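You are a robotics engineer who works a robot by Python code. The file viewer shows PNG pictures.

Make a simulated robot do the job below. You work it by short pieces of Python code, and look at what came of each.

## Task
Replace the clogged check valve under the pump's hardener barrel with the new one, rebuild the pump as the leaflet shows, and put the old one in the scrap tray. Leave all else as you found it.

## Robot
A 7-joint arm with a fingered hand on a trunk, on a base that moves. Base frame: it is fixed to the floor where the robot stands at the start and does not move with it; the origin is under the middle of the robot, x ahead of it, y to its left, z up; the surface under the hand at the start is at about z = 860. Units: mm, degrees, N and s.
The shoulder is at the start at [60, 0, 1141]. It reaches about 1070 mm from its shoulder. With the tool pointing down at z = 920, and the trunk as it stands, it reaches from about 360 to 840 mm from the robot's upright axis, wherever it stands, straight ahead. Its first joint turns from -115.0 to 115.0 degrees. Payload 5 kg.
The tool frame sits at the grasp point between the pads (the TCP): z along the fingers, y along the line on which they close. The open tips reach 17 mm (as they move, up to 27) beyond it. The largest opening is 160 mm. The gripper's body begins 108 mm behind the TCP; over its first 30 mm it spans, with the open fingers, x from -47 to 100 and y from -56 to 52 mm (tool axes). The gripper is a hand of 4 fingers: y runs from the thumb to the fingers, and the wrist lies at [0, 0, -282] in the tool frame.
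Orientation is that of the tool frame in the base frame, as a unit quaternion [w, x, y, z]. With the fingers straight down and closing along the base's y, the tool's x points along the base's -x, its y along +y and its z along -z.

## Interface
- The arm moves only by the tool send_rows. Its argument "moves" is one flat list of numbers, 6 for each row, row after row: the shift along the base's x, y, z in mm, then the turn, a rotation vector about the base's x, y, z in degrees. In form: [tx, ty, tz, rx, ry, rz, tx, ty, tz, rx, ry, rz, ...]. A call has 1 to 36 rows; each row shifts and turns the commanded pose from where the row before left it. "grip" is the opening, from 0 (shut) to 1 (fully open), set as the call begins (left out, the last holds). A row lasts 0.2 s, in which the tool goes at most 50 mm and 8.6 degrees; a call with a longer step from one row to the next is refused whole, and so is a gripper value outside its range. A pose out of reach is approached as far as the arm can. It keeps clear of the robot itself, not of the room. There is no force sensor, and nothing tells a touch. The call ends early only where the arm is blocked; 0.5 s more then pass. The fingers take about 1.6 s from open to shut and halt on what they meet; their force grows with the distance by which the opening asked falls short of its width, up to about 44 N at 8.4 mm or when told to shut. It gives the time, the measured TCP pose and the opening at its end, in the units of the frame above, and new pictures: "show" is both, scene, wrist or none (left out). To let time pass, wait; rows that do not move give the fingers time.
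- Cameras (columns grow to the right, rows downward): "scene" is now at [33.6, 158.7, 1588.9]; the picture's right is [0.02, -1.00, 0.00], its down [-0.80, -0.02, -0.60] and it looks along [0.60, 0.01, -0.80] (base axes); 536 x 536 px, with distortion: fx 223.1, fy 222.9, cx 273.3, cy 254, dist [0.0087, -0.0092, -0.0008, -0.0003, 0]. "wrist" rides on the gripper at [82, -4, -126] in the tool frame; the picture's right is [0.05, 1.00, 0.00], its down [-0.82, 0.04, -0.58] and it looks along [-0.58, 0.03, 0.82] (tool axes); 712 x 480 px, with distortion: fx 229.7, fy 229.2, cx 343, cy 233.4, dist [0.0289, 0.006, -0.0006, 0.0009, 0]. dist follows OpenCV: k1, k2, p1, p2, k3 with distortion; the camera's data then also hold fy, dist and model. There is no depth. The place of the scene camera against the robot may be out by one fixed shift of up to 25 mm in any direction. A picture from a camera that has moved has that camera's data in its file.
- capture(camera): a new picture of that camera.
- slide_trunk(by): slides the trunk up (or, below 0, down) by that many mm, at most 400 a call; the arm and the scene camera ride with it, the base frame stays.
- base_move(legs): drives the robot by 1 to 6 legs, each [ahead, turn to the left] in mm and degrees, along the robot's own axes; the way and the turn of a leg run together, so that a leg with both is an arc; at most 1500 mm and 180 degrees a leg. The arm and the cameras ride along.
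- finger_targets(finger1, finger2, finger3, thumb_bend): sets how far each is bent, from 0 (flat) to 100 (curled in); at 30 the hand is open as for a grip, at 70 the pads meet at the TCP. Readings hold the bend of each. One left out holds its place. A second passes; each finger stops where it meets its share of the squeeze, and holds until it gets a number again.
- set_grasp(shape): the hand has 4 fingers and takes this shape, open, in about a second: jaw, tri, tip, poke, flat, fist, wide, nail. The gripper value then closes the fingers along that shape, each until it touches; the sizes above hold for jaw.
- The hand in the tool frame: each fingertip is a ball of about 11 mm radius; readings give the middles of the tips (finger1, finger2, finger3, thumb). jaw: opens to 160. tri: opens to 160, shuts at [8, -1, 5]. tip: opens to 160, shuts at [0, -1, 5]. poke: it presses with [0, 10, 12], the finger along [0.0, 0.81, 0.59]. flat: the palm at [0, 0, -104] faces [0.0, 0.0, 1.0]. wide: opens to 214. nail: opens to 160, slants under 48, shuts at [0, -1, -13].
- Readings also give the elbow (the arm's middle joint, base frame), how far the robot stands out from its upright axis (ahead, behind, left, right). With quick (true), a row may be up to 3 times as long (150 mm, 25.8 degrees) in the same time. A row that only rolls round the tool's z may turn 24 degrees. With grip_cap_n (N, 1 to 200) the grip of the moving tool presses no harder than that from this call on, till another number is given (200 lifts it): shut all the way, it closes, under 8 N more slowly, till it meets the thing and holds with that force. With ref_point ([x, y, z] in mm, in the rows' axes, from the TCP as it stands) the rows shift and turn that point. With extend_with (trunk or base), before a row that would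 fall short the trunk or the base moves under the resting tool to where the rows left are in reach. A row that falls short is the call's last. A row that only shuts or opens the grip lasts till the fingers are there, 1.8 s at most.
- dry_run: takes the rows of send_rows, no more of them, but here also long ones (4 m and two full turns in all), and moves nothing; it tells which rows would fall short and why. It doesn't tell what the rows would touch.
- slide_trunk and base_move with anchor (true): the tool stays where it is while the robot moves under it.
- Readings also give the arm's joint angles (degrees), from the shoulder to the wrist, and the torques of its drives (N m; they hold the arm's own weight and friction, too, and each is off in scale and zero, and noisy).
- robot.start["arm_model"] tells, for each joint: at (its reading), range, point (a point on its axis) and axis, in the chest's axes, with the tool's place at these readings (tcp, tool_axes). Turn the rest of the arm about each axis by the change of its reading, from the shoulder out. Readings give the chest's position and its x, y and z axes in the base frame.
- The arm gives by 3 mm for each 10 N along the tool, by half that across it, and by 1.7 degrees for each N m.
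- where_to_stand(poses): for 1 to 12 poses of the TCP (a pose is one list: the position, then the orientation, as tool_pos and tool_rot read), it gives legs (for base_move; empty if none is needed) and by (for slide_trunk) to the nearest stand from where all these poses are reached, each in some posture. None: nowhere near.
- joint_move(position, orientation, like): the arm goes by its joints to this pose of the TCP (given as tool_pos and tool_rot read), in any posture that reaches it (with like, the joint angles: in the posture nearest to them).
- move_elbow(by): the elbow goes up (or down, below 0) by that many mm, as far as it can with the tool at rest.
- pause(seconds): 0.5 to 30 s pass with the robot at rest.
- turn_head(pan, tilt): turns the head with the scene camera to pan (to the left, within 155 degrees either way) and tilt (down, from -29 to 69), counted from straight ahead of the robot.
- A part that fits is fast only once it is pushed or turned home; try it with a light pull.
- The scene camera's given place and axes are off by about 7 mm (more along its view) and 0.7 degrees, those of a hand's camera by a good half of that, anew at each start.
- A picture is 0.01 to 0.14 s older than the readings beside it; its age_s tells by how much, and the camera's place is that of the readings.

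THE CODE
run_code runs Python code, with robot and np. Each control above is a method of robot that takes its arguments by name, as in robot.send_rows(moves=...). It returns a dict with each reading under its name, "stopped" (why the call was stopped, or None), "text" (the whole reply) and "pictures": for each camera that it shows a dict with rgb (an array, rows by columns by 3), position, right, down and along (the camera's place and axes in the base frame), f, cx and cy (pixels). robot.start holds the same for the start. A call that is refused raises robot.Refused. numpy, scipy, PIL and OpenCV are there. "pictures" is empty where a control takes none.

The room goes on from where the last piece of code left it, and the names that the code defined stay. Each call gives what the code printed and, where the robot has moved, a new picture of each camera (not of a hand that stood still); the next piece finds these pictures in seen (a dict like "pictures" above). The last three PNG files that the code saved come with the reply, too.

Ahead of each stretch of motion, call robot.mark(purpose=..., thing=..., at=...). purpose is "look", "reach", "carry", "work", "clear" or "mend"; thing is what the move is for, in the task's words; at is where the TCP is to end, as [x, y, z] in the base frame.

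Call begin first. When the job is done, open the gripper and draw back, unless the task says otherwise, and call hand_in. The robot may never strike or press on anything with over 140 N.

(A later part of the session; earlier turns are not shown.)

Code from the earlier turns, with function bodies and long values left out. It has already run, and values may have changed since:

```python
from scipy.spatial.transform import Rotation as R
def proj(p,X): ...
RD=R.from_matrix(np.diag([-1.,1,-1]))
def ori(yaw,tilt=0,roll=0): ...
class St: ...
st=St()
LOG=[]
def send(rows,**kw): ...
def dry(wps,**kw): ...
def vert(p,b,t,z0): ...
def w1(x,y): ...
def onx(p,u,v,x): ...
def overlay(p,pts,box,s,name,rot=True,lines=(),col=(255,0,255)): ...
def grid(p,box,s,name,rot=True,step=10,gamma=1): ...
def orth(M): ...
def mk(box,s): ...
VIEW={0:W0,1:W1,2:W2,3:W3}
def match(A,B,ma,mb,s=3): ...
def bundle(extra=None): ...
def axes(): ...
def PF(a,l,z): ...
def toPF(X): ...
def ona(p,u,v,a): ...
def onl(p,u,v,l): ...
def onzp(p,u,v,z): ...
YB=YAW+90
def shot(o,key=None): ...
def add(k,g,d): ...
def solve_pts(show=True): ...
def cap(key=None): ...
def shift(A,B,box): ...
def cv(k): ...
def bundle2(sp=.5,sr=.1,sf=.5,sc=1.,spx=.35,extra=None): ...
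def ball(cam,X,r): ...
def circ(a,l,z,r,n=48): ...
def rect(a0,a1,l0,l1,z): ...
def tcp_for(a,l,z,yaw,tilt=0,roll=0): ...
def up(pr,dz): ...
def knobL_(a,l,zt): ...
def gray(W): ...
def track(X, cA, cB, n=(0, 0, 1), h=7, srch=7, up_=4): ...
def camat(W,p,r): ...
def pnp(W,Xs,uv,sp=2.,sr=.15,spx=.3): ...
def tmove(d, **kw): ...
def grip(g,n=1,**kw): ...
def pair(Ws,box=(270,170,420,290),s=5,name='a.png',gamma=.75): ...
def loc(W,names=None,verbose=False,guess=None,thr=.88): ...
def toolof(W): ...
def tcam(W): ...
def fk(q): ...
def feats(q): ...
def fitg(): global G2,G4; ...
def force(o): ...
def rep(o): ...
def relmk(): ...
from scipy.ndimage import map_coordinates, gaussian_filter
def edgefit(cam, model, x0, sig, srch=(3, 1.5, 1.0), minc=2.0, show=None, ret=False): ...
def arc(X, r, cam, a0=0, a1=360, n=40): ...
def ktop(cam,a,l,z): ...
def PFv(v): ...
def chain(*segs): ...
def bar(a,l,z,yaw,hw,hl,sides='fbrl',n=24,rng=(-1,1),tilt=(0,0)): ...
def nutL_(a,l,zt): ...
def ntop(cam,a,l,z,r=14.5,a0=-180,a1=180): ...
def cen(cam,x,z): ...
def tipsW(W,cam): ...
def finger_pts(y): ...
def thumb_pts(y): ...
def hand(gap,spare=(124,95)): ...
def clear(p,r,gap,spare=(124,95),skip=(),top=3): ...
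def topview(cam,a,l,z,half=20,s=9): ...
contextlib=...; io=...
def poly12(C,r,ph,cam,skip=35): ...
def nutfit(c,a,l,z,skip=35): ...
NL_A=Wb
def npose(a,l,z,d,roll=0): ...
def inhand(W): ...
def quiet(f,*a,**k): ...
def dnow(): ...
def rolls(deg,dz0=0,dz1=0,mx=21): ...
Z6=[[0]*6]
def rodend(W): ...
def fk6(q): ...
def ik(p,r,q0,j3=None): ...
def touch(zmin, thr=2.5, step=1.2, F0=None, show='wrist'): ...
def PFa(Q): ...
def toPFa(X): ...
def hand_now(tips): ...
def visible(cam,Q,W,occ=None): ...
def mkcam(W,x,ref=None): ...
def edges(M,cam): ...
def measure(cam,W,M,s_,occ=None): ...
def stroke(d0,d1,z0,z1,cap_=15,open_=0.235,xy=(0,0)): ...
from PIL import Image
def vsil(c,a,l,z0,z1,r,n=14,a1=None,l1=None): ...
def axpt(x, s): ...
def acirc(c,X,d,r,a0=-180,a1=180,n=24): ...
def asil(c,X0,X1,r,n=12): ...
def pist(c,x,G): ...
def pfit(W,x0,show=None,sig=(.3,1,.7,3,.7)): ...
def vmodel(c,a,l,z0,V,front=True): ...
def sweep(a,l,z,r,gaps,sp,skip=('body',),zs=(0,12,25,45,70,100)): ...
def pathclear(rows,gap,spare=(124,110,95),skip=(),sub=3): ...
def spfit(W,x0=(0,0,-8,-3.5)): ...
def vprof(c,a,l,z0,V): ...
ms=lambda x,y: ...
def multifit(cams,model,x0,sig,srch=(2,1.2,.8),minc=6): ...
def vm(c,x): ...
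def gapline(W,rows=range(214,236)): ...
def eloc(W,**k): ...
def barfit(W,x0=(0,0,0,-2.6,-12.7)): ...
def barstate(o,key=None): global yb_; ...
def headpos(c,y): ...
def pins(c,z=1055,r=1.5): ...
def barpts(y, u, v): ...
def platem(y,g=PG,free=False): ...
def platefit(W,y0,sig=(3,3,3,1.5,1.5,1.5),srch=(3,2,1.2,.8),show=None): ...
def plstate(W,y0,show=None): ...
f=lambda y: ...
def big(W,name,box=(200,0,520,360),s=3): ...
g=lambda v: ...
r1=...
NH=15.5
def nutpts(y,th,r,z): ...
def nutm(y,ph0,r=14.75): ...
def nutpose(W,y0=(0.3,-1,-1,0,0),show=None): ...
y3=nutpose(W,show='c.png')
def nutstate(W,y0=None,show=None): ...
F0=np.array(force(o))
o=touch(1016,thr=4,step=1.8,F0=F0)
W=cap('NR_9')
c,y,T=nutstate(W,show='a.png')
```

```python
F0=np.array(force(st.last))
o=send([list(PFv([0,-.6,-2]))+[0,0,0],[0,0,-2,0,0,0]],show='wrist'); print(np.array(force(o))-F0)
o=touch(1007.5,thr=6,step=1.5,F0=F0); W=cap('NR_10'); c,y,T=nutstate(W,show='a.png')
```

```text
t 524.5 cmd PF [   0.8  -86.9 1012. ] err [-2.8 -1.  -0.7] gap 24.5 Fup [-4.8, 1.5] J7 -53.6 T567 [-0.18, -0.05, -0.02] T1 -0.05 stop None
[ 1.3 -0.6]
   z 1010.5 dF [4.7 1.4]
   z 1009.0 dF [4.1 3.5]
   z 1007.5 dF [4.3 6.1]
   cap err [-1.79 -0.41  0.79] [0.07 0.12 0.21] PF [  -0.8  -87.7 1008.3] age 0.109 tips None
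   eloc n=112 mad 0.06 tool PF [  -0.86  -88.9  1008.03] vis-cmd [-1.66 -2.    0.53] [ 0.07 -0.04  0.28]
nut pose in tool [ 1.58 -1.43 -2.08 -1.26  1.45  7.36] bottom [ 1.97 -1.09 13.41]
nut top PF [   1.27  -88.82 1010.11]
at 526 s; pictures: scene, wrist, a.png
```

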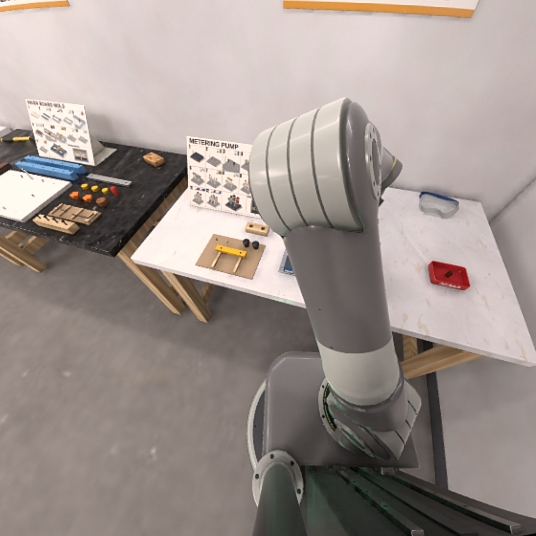

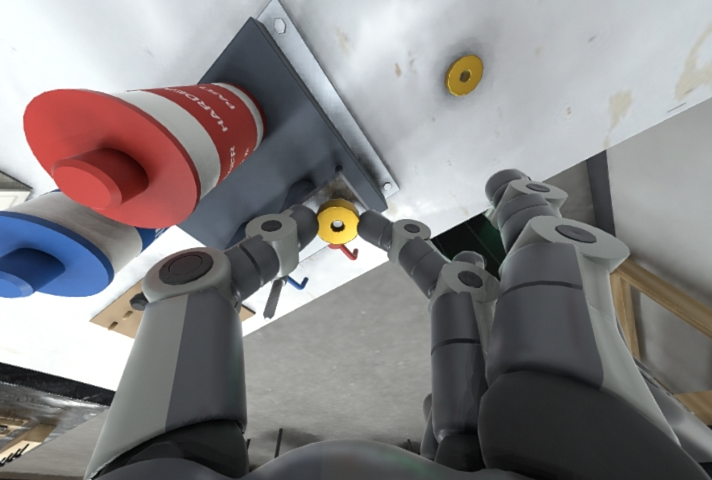

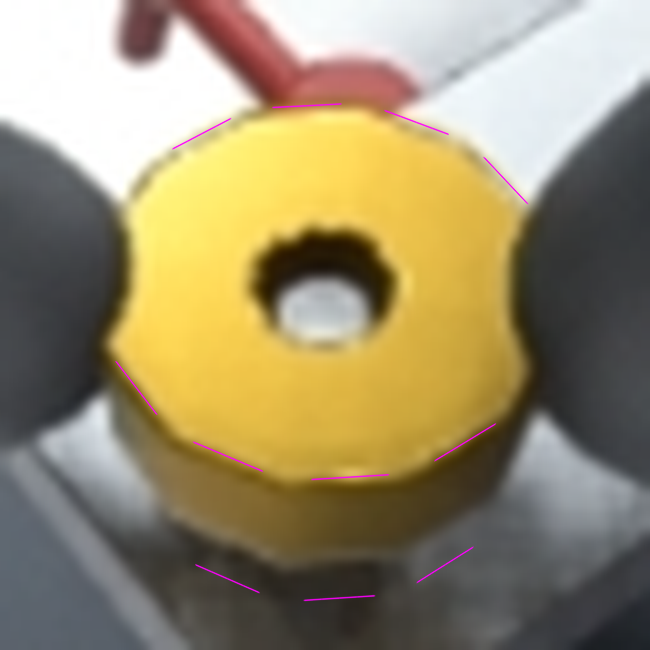

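```python
robot.mark(purpose='work',thing='thumb nut',at=[float(x) for x in st.p])
def orbit(d1,off,dz=0,step=8.4):
    ax=st.p+st.r.apply([off[0],off[1],0]); d0=dnow(); n=int(np.ceil(abs(d1-d0)/step)); rows=[]; pp=st.p.copy()
    for k in range(1,n+1):
        r=ori(YB+d0+(d1-d0)*k/n); p=ax-r.apply([off[0],off[1],0])+[0,0,dz*k/n]; rows.append(list(p-pp)+[0,0,(d1-d0)/n]); pp=p
    return np.array(rows)
o=send(np.r_[orbit(-53,(.5,-1.2),-.3),Z6],show='wrist'); W=shot(o,'NR_11'); c,y,T=nutstate(W,show='a.png'); print(np.array(force(o))-F0)
x=nutfit(c,-.15,-88.6,1009)
```

```text
t 529.0 cmd PF [   1.6  -85.  1007.2] err [-2.8 -0.8  0.8] gap 24.3 Fup [-1.6, 6.1] J7 41.6 T567 [-0.45, -0.53, 0.06] T1 0.86 stop None
   cam-tool err [-1.43 -1.95  0.06] [0.16 0.03 0.29] PF [   0.7  -87.3 1007.3] tips [[30.1, 94.1, 5.4], [0.4, 20.7, 6.2], [-29.8, 95.4, 4.3], [0.6, -24.8, 3.9]] bend [27.0, 65.0, 26.0, 63.0]
   eloc n=131 mad 0.06 tool PF [  -0.01  -87.04 1007.08] vis-cmd [-1.64 -2.   -0.12] [0.06 0.03 0.87]
nut pose in tool [ 1.19 -1.16 -1.32 -0.23 -1.51  6.45] bottom [ 0.79 -1.1  14.18]
nut top PF [  -0.24  -88.69 1008.4 ]
[4.5 4. ]
nut [ -0.72 -88.86  14.87] angle 2.8 rod end above nut -0.72 r 3.35
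at 529 s; pictures: scene, wrist, a.png
```

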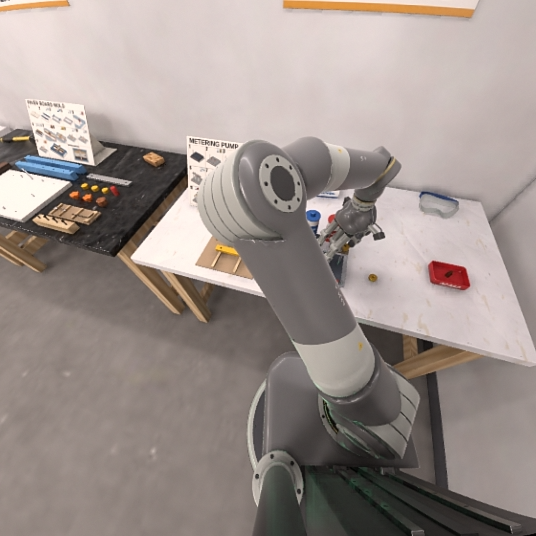

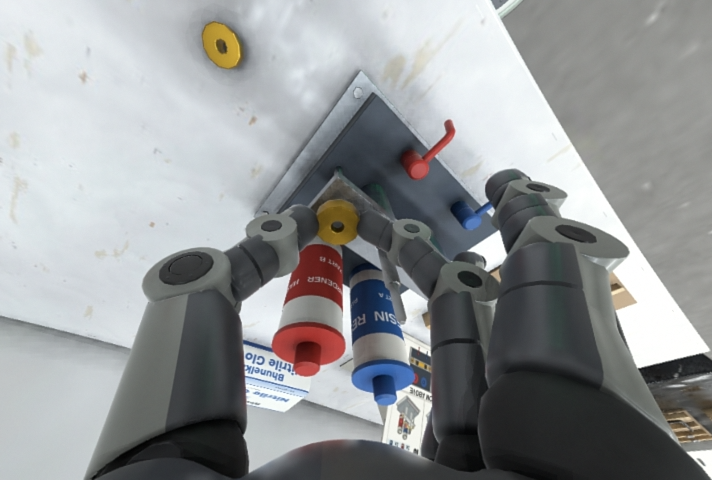

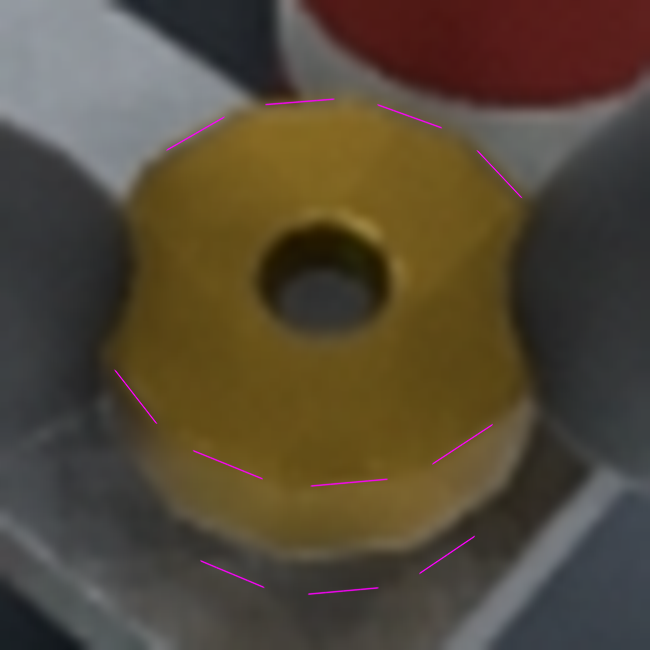

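```python
TURN=103; NV_=[]
def strokes(n,xy=(0,0),cap_=15,d0=52,d1=-53):
    global TURN
    for i in range(n):
        z0=1008.1-TURN/360*1.25; z1=z0-(d0-d1)/360*1.25-.15
        o=stroke(d0,d1,z0,z1,cap_=cap_,xy=xy if i==0 else (0,0)); TURN+=d0-d1
        W=quiet(shot,o); NV_.append(W); c=quiet(eloc,W); y=quiet(nutpose,W); print('    turn',TURN,'tool',toPF(c['tp']).round(1),'nut in tool',y.round(1),'top',toPF(c['tp']+c['tr'].apply(y[:3])).round(1),'gap',o['finger_gap'])
        if o['stopped'] or abs(o['joint torques'][6])>.25: break
    return o
o=strokes(3,xy=(.1,-1.4))
pair([VIEW['NR_11']]+NV_[-3:],box=(305,190,370,255),s=7)
```

```text
t 534.3 z 1007.2 back [-3.1  2.2] end [-5.3  2.3] [-0.91, -0.2, 0.03] None | nut [ 0.73 -0.33 15.08] angle 11.9 rod end above nut -0.62 r 2.99
    turn 208 tool [   0.2  -87.4 1005.9] nut in tool [ 2.  -0.7 -3.5  0.3 -0.1 18.1] top [  -0.9  -89.2 1009.4] gap 24.9
t 539.6 z 1006.9 back [-0.2  1.9] end [-3.7  5.3] [-0.84, -0.29, -0.01] None | nut [ 0.6  -0.93 14.99] angle 29.1 rod end above nut -1.40 r 3.22
    turn 313 tool [   0.4  -87.2 1005.8] nut in tool [ 2.2 -0.8 -3.  -0.2  0.1  1.6] top [  -0.8  -89.1 1008.8] gap 24.4
t 545.1 z 1006.5 back [-6.4  2.3] end [-9.7  0.5] [-0.47, 0.34, 0.06] None | nut [ 0.8  -0.53 15.08] angle 11.1 rod end above nut -1.92 r 2.89
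    turn 418 tool [   0.3  -87.3 1005.3] nut in tool [ 2.3 -0.8 -3.6 -0.1  0.4 19.6] top [  -1.   -89.4 1008.9] gap 24.3
at 545 s; pictures: scene, wrist, a.png
```

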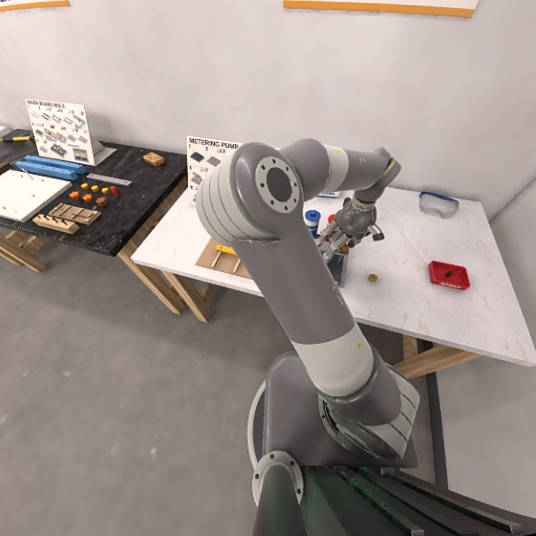

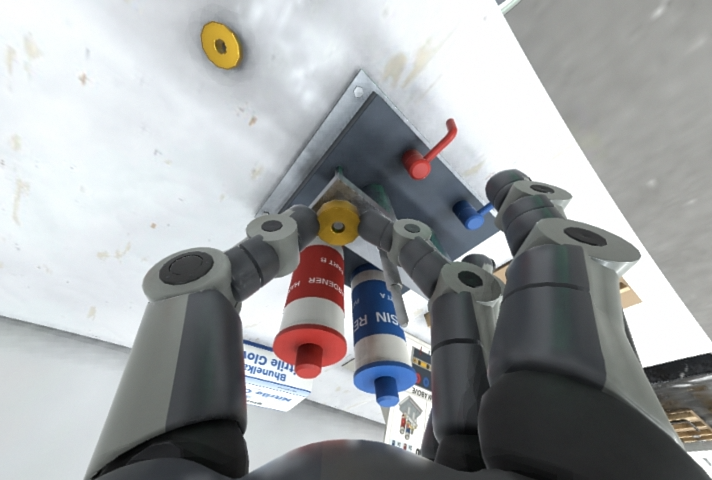

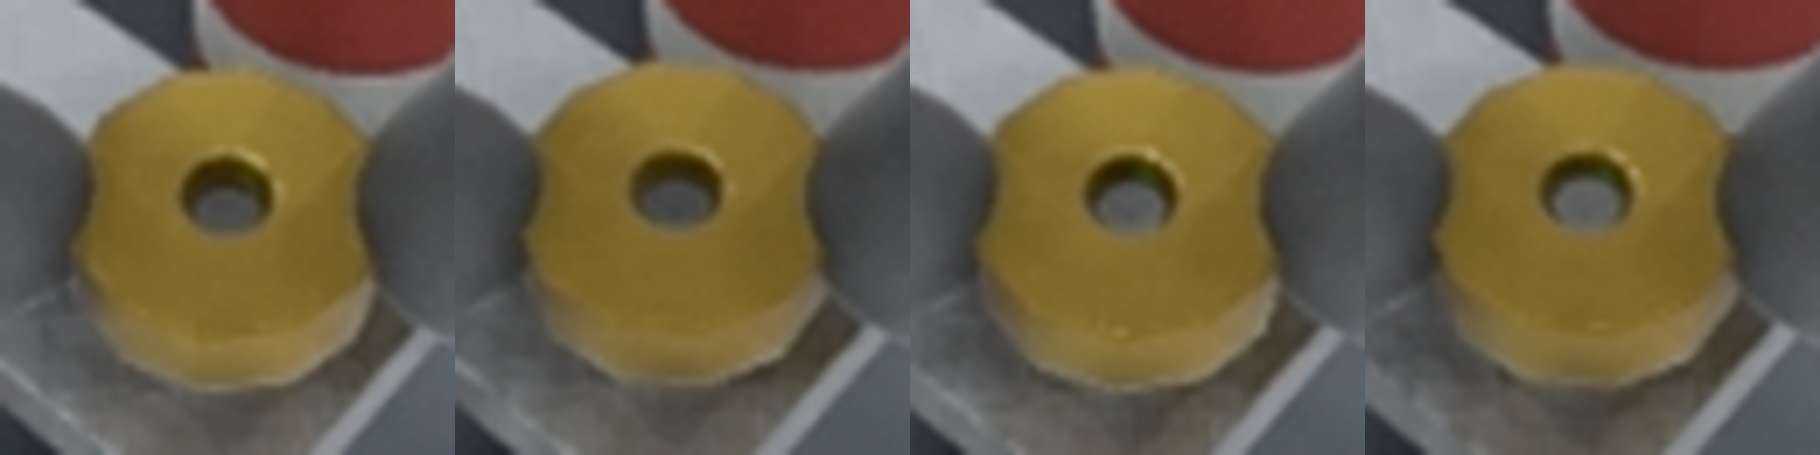

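```python
ZS=1008.8
def strokes(n,xy=(0,0),cap_=15,d0=52,d1=-53):
    global TURN
    for i in range(n):
        z0=ZS-min(TURN,1440)/360*1.25; z1=z0-(d0-d1)/360*1.25-.15
        o=stroke(d0,d1,z0,z1,cap_=cap_,xy=xy if i==0 else (0,0)); TURN+=d0-d1
        W=quiet(shot,o); NV_.append(W); c=quiet(eloc,W); y=quiet(nutpose,W); print('    turn',TURN,'tool',toPF(c['tp']).round(1),'dyaw',np.degrees((c['tr']*st.r.inv()).as_rotvec())[2].round(1),'nut in tool',y.round(1),'gap',o['finger_gap'])
        if o['stopped'] or abs(o['joint torques'][6])>.25: break
    return o
o=strokes(6,xy=(-.3,-.5))
pair(NV_[-6:],box=(305,190,370,255),s=5)
```

```text
t 550.9 z 1006.8 back [-4.4  1.2] end [-6.6  6.5] [-1.28, -0.45, 0.06] None | nut [ 0.47 -0.85 14.96] angle 24.5 rod end above nut -1.43 r 2.88
    turn 523 tool [   0.2  -87.7 1005.7] dyaw 0.5 nut in tool [ 1.9 -0.6 -2.6  0.1 -0.1 35.1] gap 25.5
t 556.6 z 1006.5 back [-2.3  1.4] end [-7.4  2.6] [-0.86, -0.39, 0.07] None | nut [ 0.43 -0.6  14.99] angle 6.2 rod end above nut -1.07 r 2.89
    turn 628 tool [   0.2  -87.8 1005.2] dyaw 1.1 nut in tool [ 2.  -0.5 -3.1 -0.3  0.2 23. ] gap 24.2
t 562.3 z 1006.1 back [-4.2  1.9] end [-10.4   2.4] [-1.24, -0.12, 0.12] None | nut [ 0.63 -0.63 15.06] angle 10.7 rod end above nut -0.83 r 2.90
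    turn 733 tool [   0.1  -87.6 1004.8] dyaw 0.2 nut in tool [ 0.7 -0.6 -0.9 -1.1 -1.5  8.9] gap 23.4
t 568.1 z 1005.7 back [-4.9  1.6] end [-3.5  3.6] [-1.28, -0.11, 0.09] None | nut [ 0.7  -1.29 14.91] angle 2.3 rod end above nut -0.51 r 2.94
    turn 838 tool [   0.5  -87.3 1004.8] dyaw 0.7 nut in tool [ 1.7 -0.7 -1.5  0.1 -1.3 26.4] gap 22.4
t 573.7 z 1005.4 back [-5.8  0.3] end [-4.   4.6] [-1.08, -0.18, 0.05] None | nut [ 0.51 -0.66 15.02] angle 15.9 rod end above nut -0.23 r 2.98
    turn 943 tool [   0.3  -87.6 1003.9] dyaw 0.6 nut in tool [ 1.3 -0.4 -1.9  0.3 -1.4 14.1] gap 23.0
t 579.6 z 1005.0 back [-5.   2.8] end [-3.7  5.2] [-1.38, -0.24, 0.1] None | nut [ 0.56 -0.6  14.94] angle 26.8 rod end above nut 0.23 r 2.94
    turn 1048 tool [   0.2  -87.6 1003.5] dyaw 0.2 nut in tool [ 2.1 -0.7 -3.4  0.3  0.8 33.7] gap 23.5
at 580 s; pictures: scene, wrist, a.png
```

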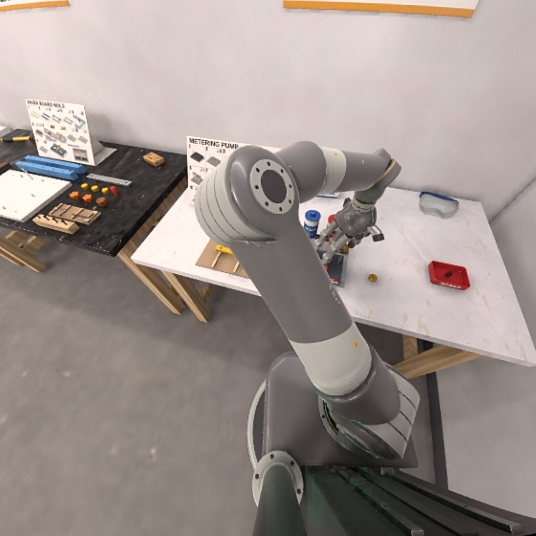

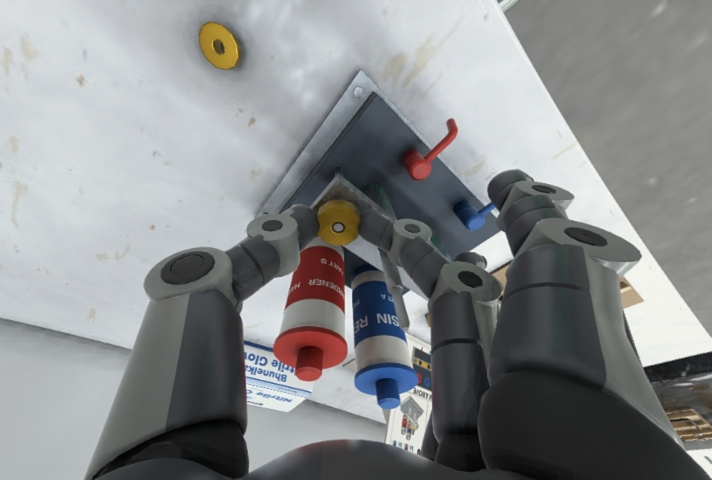

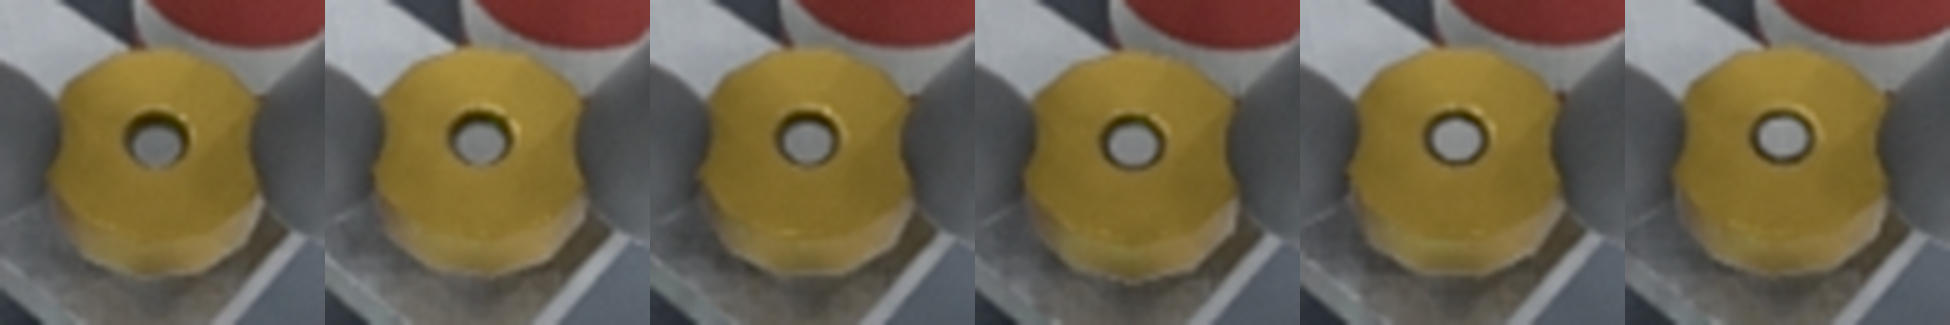

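```python
o=strokes(3)
pair(NV_[-4:],box=(305,190,370,255),s=7)
```

```text
t 585.1 z 1004.6 back [-2.4  2.7] end [-5.4  5.9] [-1.38, -0.14, 0.06] None | nut [ 0.72 -0.58 15.07] angle 9.1 rod end above nut 0.57 r 3.00
    turn 1153 tool [   0.4  -87.4 1002.7] dyaw 0.5 nut in tool [ 1.7 -0.7 -2.6 -0.4 -0.9 20.4] gap 23.7
t 590.6 z 1004.3 back [-4.1  2.1] end [-5.5  3.2] [-0.92, 0.0, 0.06] None | nut [ 0.35 -0.52 15.09] angle 1.6 rod end above nut 0.74 r 2.98
    turn 1258 tool [   0.2  -87.7 1002.9] dyaw 0.9 nut in tool [ 2.3 -0.5 -3.7 -0.5  0.3 30.1] gap 23.2
t 596.1 z 1003.9 back [-5.5  1.8] end [-6.9  4. ] [-0.98, -0.21, 0.02] None | nut [ 0.7  -0.88 14.98] angle 3.8 rod end above nut 1.05 r 2.96
    turn 1363 tool [   0.3  -87.3 1002.5] dyaw 0.1 nut in tool [ 2.3 -0.8 -3.1 -0.2  0.4 -3.7] gap 24.1
at 596 s; pictures: scene, wrist, a.png
```

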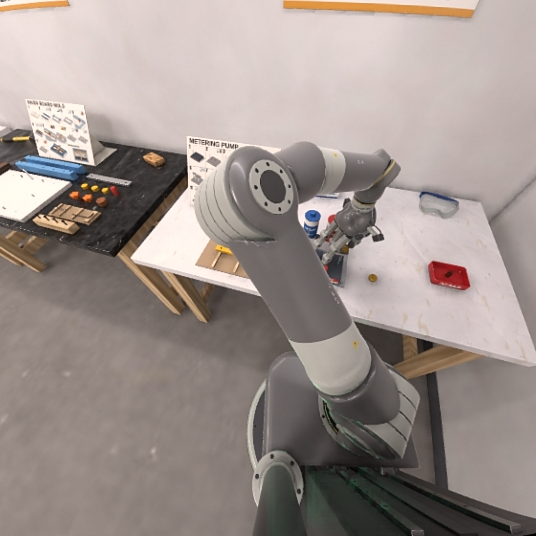

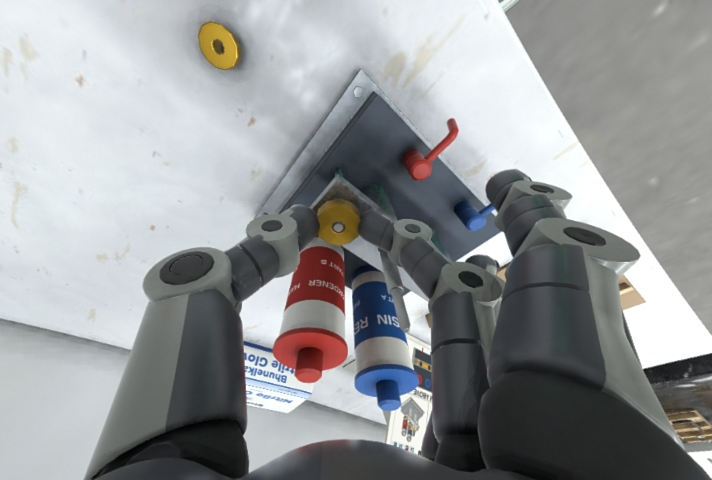

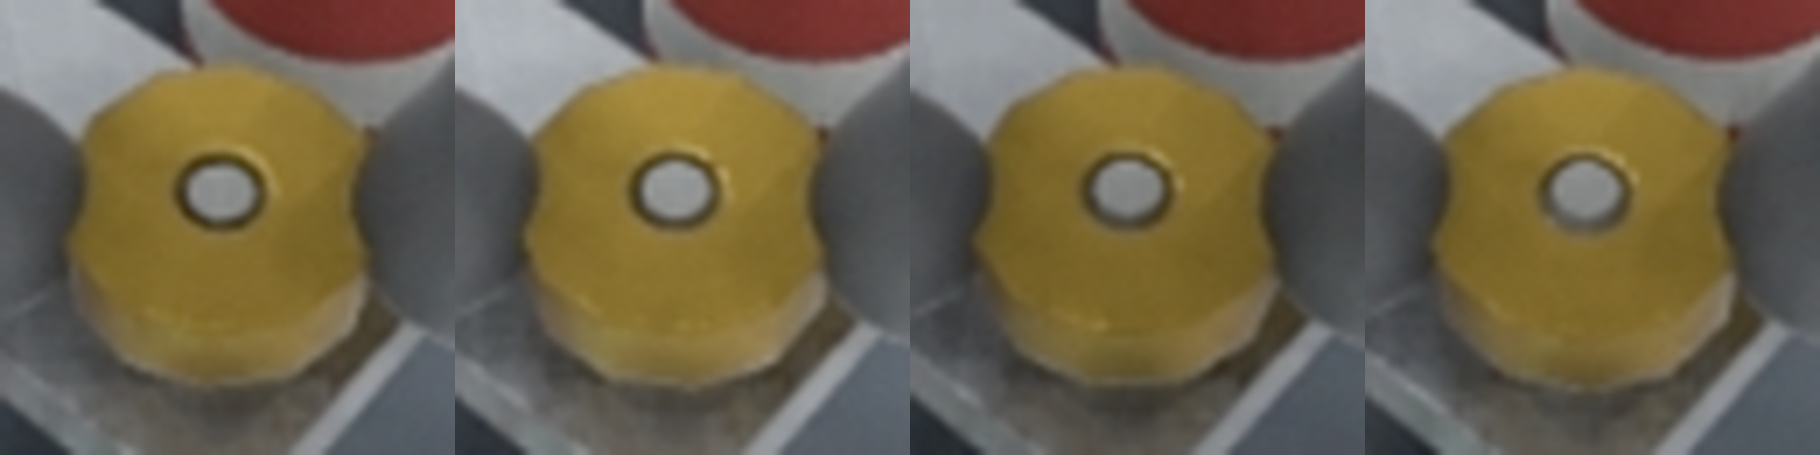

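```python
def last_stroke(z,cap_=22,d0=52,parts=(26,26,26,27),thr=.25,xy=(0,0)):
    global TURN
    dzo=z-st.p[2]; rows=np.array(Z6+rolls(d0-dnow(),max(dzo,0),min(dzo,0)),float); rows[-1,:3]+=PFv([xy[0],xy[1],0])
    o=quiet(send,rows,grip=.235); o=quiet(send,Z6,grip=0,grip_cap_n=cap_,show='wrist'); W=quiet(shot,o); NV_.append(W); y=quiet(nutpose,W); print('closed',o['joint torques'][4:],y.round(1),'gap',o['finger_gap'])
    return more_turn(parts,thr)
def more_turn(parts,thr=.25):
    global TURN
    for a in parts:
        o=quiet(send,[[0,0,-.03,0,0,-a/3]]*3,show='wrist'); TURN+=a; W=quiet(shot,o); NV_.append(W); y=quiet(nutpose,W); c=quiet(eloc,W)
        print('d',round(dnow()),'T',o['joint torques'][4:],'F',np.array(force(o)),'nut',y.round(1),'dyaw',np.degrees((c['tr']*st.r.inv()).as_rotvec())[2].round(1),'gap',o['finger_gap'],o['fingertips'][1],o['fingertips'][3],end=' '); inhand(W)
        if abs(o['joint torques'][6])>thr or o['stopped']: break
    return o
n0=len(NV_); o=last_stroke(1003.9)
pair(NV_[n0:],box=(305,190,370,255),s=6)
```

```text
closed [-0.6, -0.22, 0.05] [ 0.6 -1.3 -0.8 -1.3 -0.7 14.4] gap 24.7
d 26 T [-0.72, 0.1, -0.03] F [-3.7  0.5] nut [ 0.  -1.  -0.5 -0.6 -0.5 15.3] dyaw 0.1 gap 24.7 [0.3, 20.9, 5.5] [-0.8, -24.4, 3.7] nut [ 1.01 -0.39 14.77] angle 14.6 rod end above nut 0.42 r 3.02
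d 0 T [-0.39, -0.03, 0.05] F [-2.9  0.8] nut [-0.  -0.8 -0.7  0.4 -1.  14.5] dyaw 0.9 gap 24.8 [0.3, 20.9, 5.5] [-0.8, -24.4, 3.7] nut [ 0.91 -0.23 14.84] angle 15.7 rod end above nut 0.43 r 3.03
d -26 T [-1.38, -0.11, 0.08] F [-6.1  5.5] nut [ 0.1 -0.4 -0.7  1.  -1.4 16.5] dyaw 1.3 gap 24.8 [0.3, 20.9, 5.5] [-0.8, -24.4, 3.7] nut [ 0.45 -0.25 14.9 ] angle 14.4 rod end above nut 0.60 r 2.98
d -53 T [-1.18, -0.15, 0.05] F [-8.1  5. ] nut [ 2.1 -0.6 -3.5 -0.9  0.4 15.2] dyaw 1.5 gap 24.7 [0.3, 20.9, 5.5] [-0.3, -24.0, 4.1] nut [ 0.45 -0.42 15.02] angle 15.2 rod end above nut 1.39 r 2.94
at 604 s; pictures: scene, wrist, a.png
```

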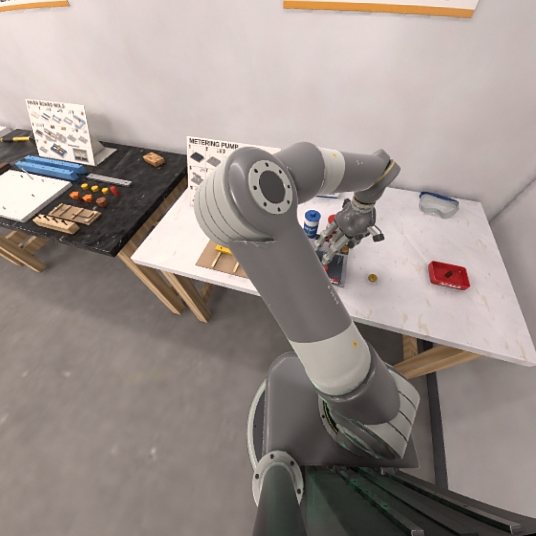

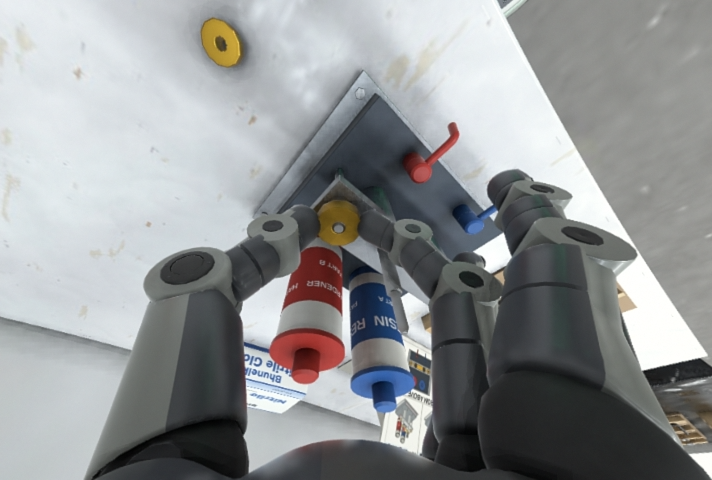

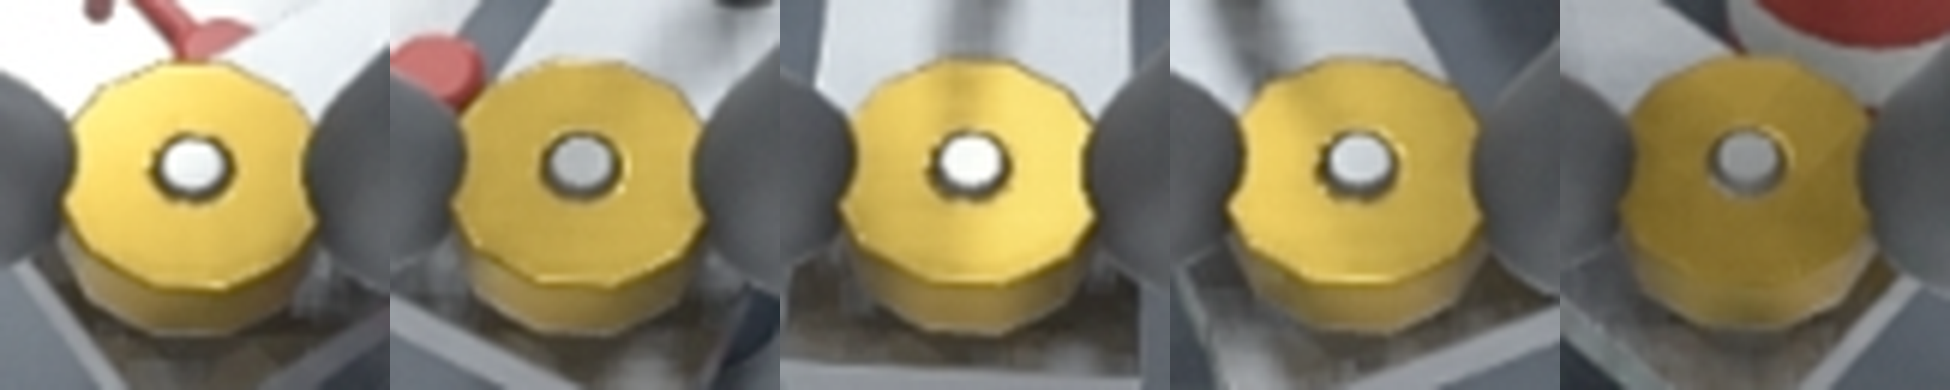

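```python
n0=len(NV_); o=last_stroke(1003.8)
pair(NV_[n0:],box=(305,190,370,255),s=6)
```

```text
closed [-0.57, -0.41, 0.09] [-0.  -1.2 -0.5 -1.5 -1.  32.1] gap 25.7
d 26 T [-0.42, -0.14, -0.01] F [-6.   0.1] nut [ 0.6 -1.5 -1.   0.9  0.4 34.2] dyaw 0.2 gap 24.7 [-0.3, 21.0, 6.1] [-0.6, -24.8, 3.9] nut [ 1.46 -0.56 14.66] angle 25.4 rod end above nut 0.93 r 2.95
d 0 T [-0.93, -0.41, 0.15] F [-5.2  3.2] nut [ 0.4 -0.9 -0.8  0.9 -0.3 34. ] dyaw 0.5 gap 24.7 [-0.3, 21.0, 6.1] [-0.6, -24.8, 3.9] nut [ 0.95 -0.46 14.77] angle 27.3 rod end above nut 0.79 r 2.97
d -26 T [-0.67, 0.2, 0.05] F [-8.3 -0.2] nut [-1.1 -0.5  1.6  3.8 -2.2 34.2] dyaw 0.7 gap 24.3 [-0.3, 21.0, 6.1] [-0.6, -24.8, 3.9] nut [ 0.33 -0.4  14.8 ] angle 25.0 rod end above nut 1.01 r 2.97
d -53 T [-1.16, -0.4, 0.05] F [-7.1  2.7] nut [ 1.3 -0.6 -1.7  0.6 -0.8 33.1] dyaw 0.9 gap 24.3 [-0.3, 21.0, 6.1] [-0.6, -24.8, 3.9] nut [ 0.45 -0.86 14.84] angle 26.2 rod end above nut 1.89 r 2.96
at 613 s; pictures: scene, wrist, a.png
```

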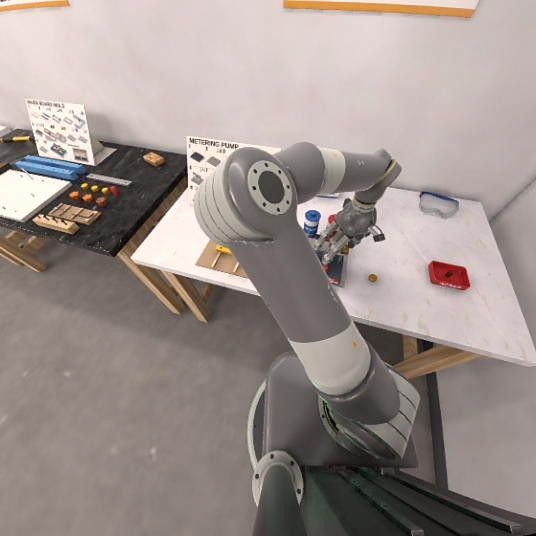

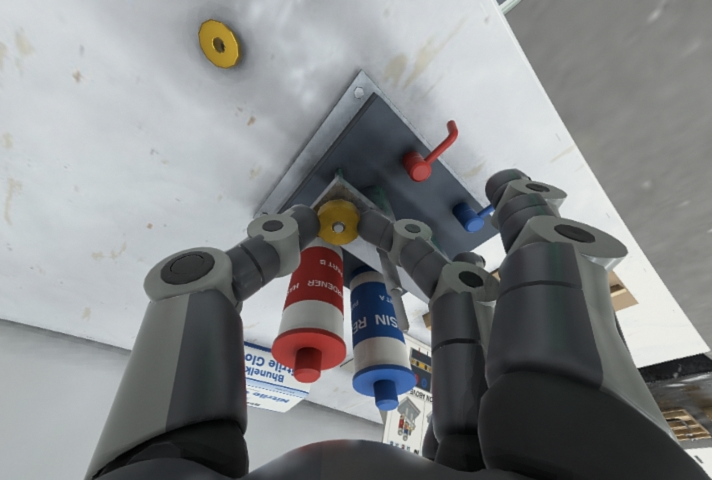

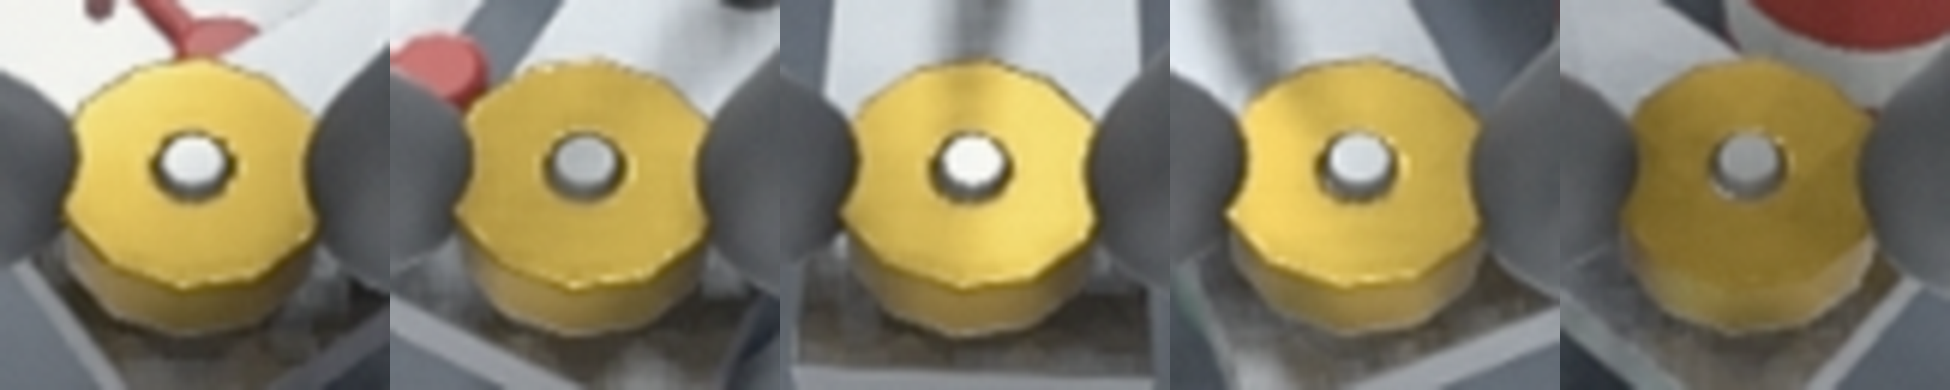

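```python
n0=len(NV_); o=last_stroke(1003.6)
pair(NV_[n0:]+[g(NL_A)],box=(305,190,370,255),s=5)
inhand(g(NL_A))
```

```text
closed [-0.42, -0.16, 0.02] [-2.2 -1.6  4.4 -2.8 -6.2 19.2] gap 25.6
d 26 T [-0.95, -0.21, 0.06] F [-7.3  4. ] nut [-2.7 -0.8  4.9 -2.  -6.1 21.5] dyaw 0.1 gap 25.0 [0.1, 20.9, 6.0] [-0.5, -25.2, 4.0] nut [ 0.96 -1.11 14.67] angle 7.8 rod end above nut 1.05 r 2.91
d 0 T [-1.06, -0.5, 0.11] F [-4.8  3.4] nut [-2.7 -0.7  4.7 -1.2 -6.  21.3] dyaw 1.1 gap 25.0 [0.1, 20.9, 6.0] [-0.5, -25.2, 4.0] nut [ 0.78 -1.02 14.68] angle 7.8 rod end above nut 1.10 r 3.01
d -26 T [-1.4, -0.35, 0.08] F [-10.    4.8] nut [-2.4 -0.6  4.1  2.1 -4.6 23.5] dyaw 0.5 gap 24.9 [0.1, 20.9, 6.0] [-0.5, -25.2, 4.0] nut [ 0.46 -0.91 14.79] angle 7.5 rod end above nut 1.44 r 2.94
d -53 T [-1.1, -0.34, 0.04] F [-8.7  3.1] nut [-4.5 -1.5  7.5 -7.6 -3.6 18.4] dyaw 1.0 gap 24.9 [0.1, 20.9, 6.0] [0.1, -24.0, 4.1] nut [ 0.53 -1.58 14.83] angle 8.7 rod end above nut -0.08 r 3.23
nut [-0.3   2.09 14.89] angle 0.4 rod end above nut 1.16 r 3.19
at 621 s; pictures: scene, wrist, a.png
```

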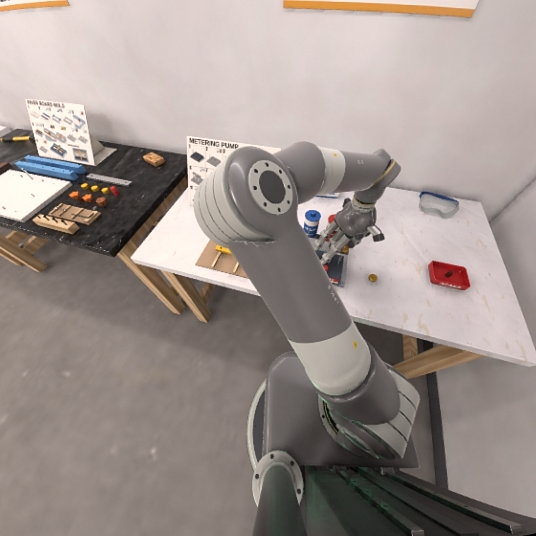

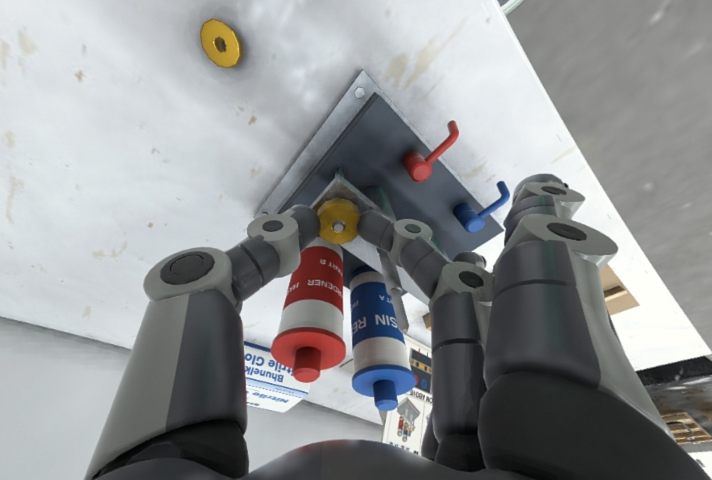

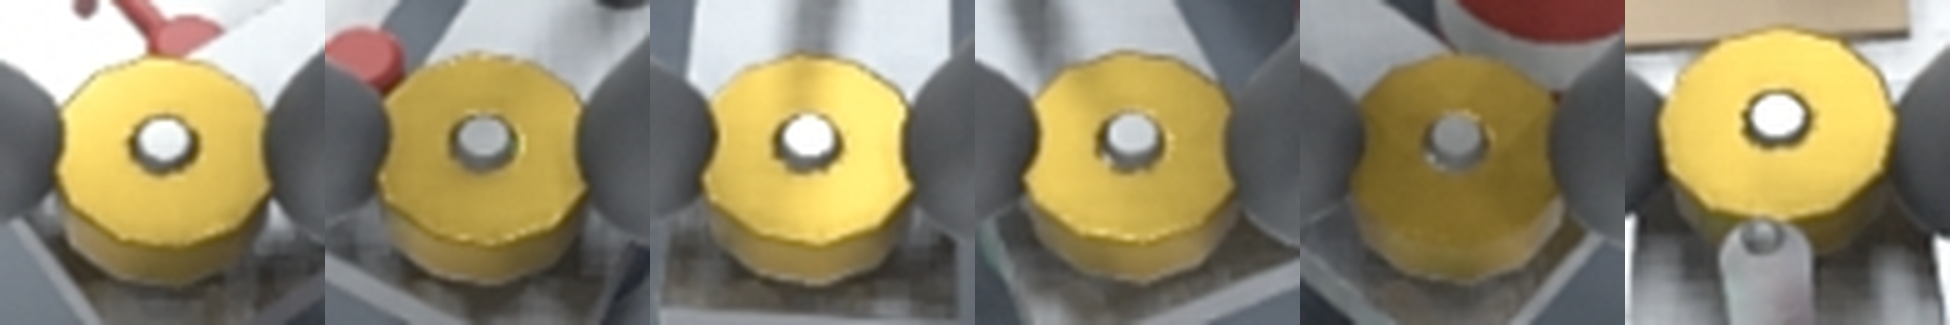

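```python
cnt=0
for i,o_ in enumerate(LOG):
    p=toPF(np.array(o_['tool_pos']))
    if o_['time']<400 and abs(p[0])<8 and abs(abs(p[1])-88)<8 and p[2]<1025:
        q=o_['tool_rot']; r=R.from_quat([q[1],q[2],q[3],q[0]]); d=(np.degrees((r*RD.inv()).as_rotvec()[2])-YB+180)%360-180
        s='%d t%.0f %s d%.0f gap %.1f T7 %.2f'%(i,o_['time'],p.round(0),d,o_['finger_gap'],o_['joint torques'][6])
        if 'wrist' in o_['pictures'] and o_['finger_gap']<45:
            b=io.StringIO()
            try:
                with contextlib.redirect_stdout(b): inhand(o_['pictures']['wrist'])
            except Exception as e: pass
            print(s,b.getvalue().strip())
        elif abs(o_['joint torques'][6])>.15: print(s)
```

```text
30 t58 [  -3.   89. 1010.] d-20 gap 23.6 T7 -0.10 nut [ 1.33 -1.03 15.08] angle 7.2 rod end above nut -1.55 r 2.95
31 t58 [  -3.   89. 1011.] d-20 gap 20.2 T7 0.03 nut [-0.67  0.64 15.03] angle 21.5 rod end above nut 0.12 r 3.07
33 t61 [  -0.   88. 1000.] d-5 gap 44.3 T7 0.10 nut [-0.23  1.09 14.7 ] angle 21.1 rod end above nut 1.39 r 3.13
34 t63 [  -0.   88. 1000.] d-5 gap 25.0 T7 -0.03 nut [ 0.21  1.2  14.76] angle 24.4 rod end above nut 1.34 r 3.16
35 t63 [  -0.   88. 1000.] d-5 gap 24.8 T7 -0.01 nut [ 0.3   0.93 14.8 ] angle 22.4 rod end above nut 1.13 r 3.09
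36 t64 [   0.   90. 1004.] d-5 gap 23.9 T7 -0.10 nut [ 0.48 -2.02 14.55] angle 4.0 rod end above nut 0.98 r 3.00
38 t68 [   1.   88. 1003.] d-50 gap 40.6 T7 0.20 nut [-0.43 -1.2  14.86] angle 16.4 rod end above nut 0.53 r 2.99
39 t69 [   5.   93. 1001.] d-50 gap 30.8 T7 0.35 nut [-0.21 -1.23 15.12] angle 27.5 rod end above nut -0.75 r 2.91
40 t70 [  -1.   89. 1000.] d-20 gap 41.2 T7 0.03 nut [-0.9   1.66 14.98] angle 17.2 rod end above nut 1.00 r 3.11
41 t72 [  -0.   89. 1000.] d-20 gap 26.7 T7 0.05 nut [-0.66  0.95 14.76] angle 16.7 rod end above nut 1.42 r 3.11
42 t74 [  -0.   90. 1002.] d18 gap 22.6 T7 -0.40 nut [-0.69 -0.71 14.8 ] angle 9.4 rod end above nut 1.00 r 3.02
43 t75 [  -1.   89. 1001.] d18 gap 40.8 T7 0.05 nut [ 0.01  0.52 14.82] angle 10.5 rod end above nut 0.85 r 3.03
44 t76 [  0.  87. 998.] d-4 gap 41.1 T7 -0.01 nut [-0.28  2.44 14.93] angle 2.3 rod end above nut 1.03 r 3.18
45 t78 [  -1.   89. 1000.] d-4 gap 27.8 T7 0.00 nut [-0.3   2.09 14.89] angle 0.4 rod end above nut 1.16 r 3.19
46 t80 [  -1.   89. 1002.] d-4 gap 24.5 T7 -0.10 nut [ 0.21 -0.31 14.64] angle 5.2 rod end above nut 1.03 r 3.04
47 t82 [  -1.   88. 1008.] d-49 gap 36.3 T7 -0.06 nut [ 0.02 -2.98 14.47] angle 19.7 rod end above nut 0.74 r 2.89
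48 t82 [  -1.   87. 1004.] d-49 gap 36.2 T7 0.09 nut [-0.03 -1.22 14.77] angle 19.5 rod end above nut 0.84 r 2.91
49 t84 [  -1.   87. 1004.] d-49 gap 26.5 T7 0.05 nut [-0.04 -0.61 14.91] angle 18.4 rod end above nut 0.98 r 2.94
50 t85 [  -1.   87. 1004.] d-34 gap 25.3 T7 0.01 nut [ 0.06 -0.5  14.9 ] angle 16.9 rod end above nut 0.69 r 2.99
51 t86 [  -1.   87. 1004.] d20 gap 25.3 T7 0.04 nut [-0.06 -0.64 14.72] angle 18.4 rod end above nut 0.57 r 3.05
53 t91 [  -1.   87. 1004.] d22 gap 23.6 T7 0.00 nut [ 0.29 -0.72 14.86] angle 23.9 rod end above nut 0.02 r 3.01
55 t96 [  -1.   87. 1004.] d22 gap 23.7 T7 0.03 nut [ 0.06 -0.47 14.92] angle 7.6 rod end above nut -0.11 r 2.97
57 t101 [  -1.   87. 1004.] d22 gap 25.2 T7 0.02 nut [-0.4  -0.78 14.66] angle 22.3 rod end above nut 0.00 r 3.04
58 t101 [  -0.   88. 1005.] d22 gap 25.5 T7 0.04 nut [-0.16 -0.86 14.8 ] angle 22.5 rod end above nut -0.43 r 2.98
60 t106 [  -0.   88. 1005.] d22 gap 25.6 T7 0.01 nut [-0.15 -0.55 14.91] angle 6.4 rod end above nut -0.56 r 3.02
62 t111 [   1.   88. 1004.] d22 gap 23.8 T7 -0.03 nut [ 0.16 -0.64 14.81] angle 20.5 rod end above nut -0.72 r 2.99
64 t116 [  -1.   88. 1004.] d22 gap 24.9 T7 -0.04 nut [ 0.02 -0.69 14.64] angle 2.7 rod end above nut -0.65 r 2.98
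66 t121 [  -2.   88. 1005.] d22 gap 24.1 T7 0.06 nut [ 0.74 -0.92 14.86] angle 13.9 rod end above nut -1.14 r 2.95
68 t126 [  -1.   88. 1004.] d22 gap 23.7 T7 0.05 nut [ 0.2  -0.64 14.72] angle 25.4 rod end above nut -1.13 r 2.95
70 t131 [  -1.   88. 1004.] d22 gap 23.8 T7 0.05 nut [-0.28 -0.78 14.69] angle 8.3 rod end above nut -1.26 r 2.93
72 t136 [  -0.   88. 1005.] d22 gap 24.1 T7 0.04 nut [-0.19 -0.58 14.7 ] angle 21.4 rod end above nut -1.50 r 2.92
74 t140 [  -0.   90. 1005.] d22 gap 26.6 T7 0.02 nut [-0.02 -0.88 14.72] angle 1.9 rod end above nut -1.75 r 2.90
76 t145 [  -0.   88. 1005.] d22 gap 23.8 T7 0.00 nut [-0.29  0.39 14.9 ] angle 16.0 rod end above nut -2.07 r 2.89
78 t150 [  -1.   88. 1006.] d22 gap 23.7 T7 0.00 nut [-0.28  0.7  15.01] angle 28.8 rod end above nut -2.22 r 2.88
80 t155 [  -1.   88. 1006.] d22 gap 23.2 T7 0.03 nut [-0.08  0.83 15.01] angle 10.1 rod end above nut -2.39 r 2.84
82 t160 [  -1.   88. 1006.] d22 gap 25.2 T7 0.00 nut [-0.2   1.05 14.97] angle 23.6 rod end above nut -2.53 r 2.81
84 t164 [  -1.   89. 1007.] d22 gap 26.2 T7 0.07 nut [-0.37  0.83 14.94] angle 5.4 rod end above nut -2.70 r 2.79
86 t169 [   1.   87. 1005.] d22 gap 26.2 T7 -0.01 nut [-0.27  1.4  15.07] angle 17.9 rod end above nut -3.06 r 2.73
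88 t174 [  -1.   87. 1008.] d22 gap 25.0 T7 0.01 nut [ 0.46  0.18 15.05] angle 27.2 rod end above nut -2.96 r 2.66
90 t179 [   1.   88. 1008.] d22 gap 24.1 T7 0.08 nut [-0.22  0.79 14.96] angle 12.8 rod end above nut 0.00 r 3.10
101 t202 [   3.  -89. 1022.] d-52 gap 37.1 T7 0.01 nut [-1.28 -0.06 15.16] angle 22.8 rod end above nut -0.65 r 2.85
102 t203 [  -1.  -89. 1004.] d-53 gap 37.7 T7 -0.06 nut [ 0.02  0.82 14.86] angle 22.8 rod end above nut 1.09 r 2.92
103 t206 [   1.  -89. 1005.] d53 gap 25.5 T7 -0.09 nut [ 1.59  1.46 14.79] angle 18.2 rod end above nut 0.21 r 3.03
105 t211 [  -1.  -88. 1003.] d52 gap 23.5 T7 -0.10 nut [ 1.08 -0.33 14.84] angle 28.5 rod end above nut -0.22 r 3.02
107 t217 [   1.  -89. 1005.] d52 gap 23.7 T7 -0.08 nut [ 0.94  0.97 14.86] angle 11.9 rod end above nut -0.51 r 3.04
109 t222 [   1.  -89. 1004.] d52 gap 25.1 T7 -0.07 nut [ 1.27 -0.01 14.86] angle 26.2 rod end above nut -0.81 r 3.02
111 t228 [   1.  -87. 1006.] d52 gap 25.2 T7 -0.08 nut [ 0.96  0.22 14.81] angle 12.2 rod end above nut -0.94 r 3.07
113 t233 [   0.  -89. 1005.] d52 gap 24.0 T7 -0.09 nut [ 0.59  0.14 14.91] angle 28.3 rod end above nut -1.37 r 3.02
115 t239 [   1.  -87. 1006.] d52 gap 25.5 T7 -0.07 nut [ 1.09  0.32 14.74] angle 15.2 rod end above nut -1.47 r 2.99
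117 t244 [   1.  -88. 1006.] d52 gap 25.5 T7 -0.03 nut [ 0.82  0.06 14.88] angle 1.8 rod end above nut -1.96 r 2.96
119 t250 [   0.  -87. 1006.] d52 gap 25.8 T7 -0.03 nut [ 0.57  0.14 14.86] angle 20.9 rod end above nut -2.37 r 3.00
121 t256 [   0.  -88. 1007.] d52 gap 24.2 T7 -0.02 nut [ 0.82 -0.06 15.01] angle 19.2 rod end above nut -2.47 r 2.92
123 t261 [   1.  -88. 1008.] d52 gap 22.8 T7 -0.01 nut [ 0.47  0.54 14.93] angle 25.6 rod end above nut 0.76 r 3.58
125 t267 [   0.  -89. 1009.] d52 gap 26.3 T7 -0.06 nut [ 1.27  0.23 14.84] angle 14.6 rod end above nut -3.05 r 2.78
127 t272 [   1.  -89. 1007.] d52 gap 24.6 T7 -0.03 nut [ 1.34  0.23 14.87] angle 0.6 rod end above nut -3.11 r 2.58
129 t278 [   0.  -89. 1010.] d52 gap 25.8 T7 0.05 nut [ 1.04  1.62 14.65] angle 19.5 rod end above nut 0.40 r 3.58
at 621 s; pictures: none, as the robot has not moved
```

```python
ims=[]
for W in (NV_[-13],NV_[-8],NV_[-3]):
    c=quiet(eloc,W); overlay(c,[],(270,170,420,450),3.6,'t.png',lines=[rect(-20,19,-105,105,988.3),circ(-.5,41.7,988.3,6.1),circ(-.2,-42.2,988.3,6.1)]); ims.append(np.array(Image.open('t.png')))
Image.fromarray(np.concatenate(ims,1)).save('a.png')
```

```text
at 621 s; pictures: t.png, a.png
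```

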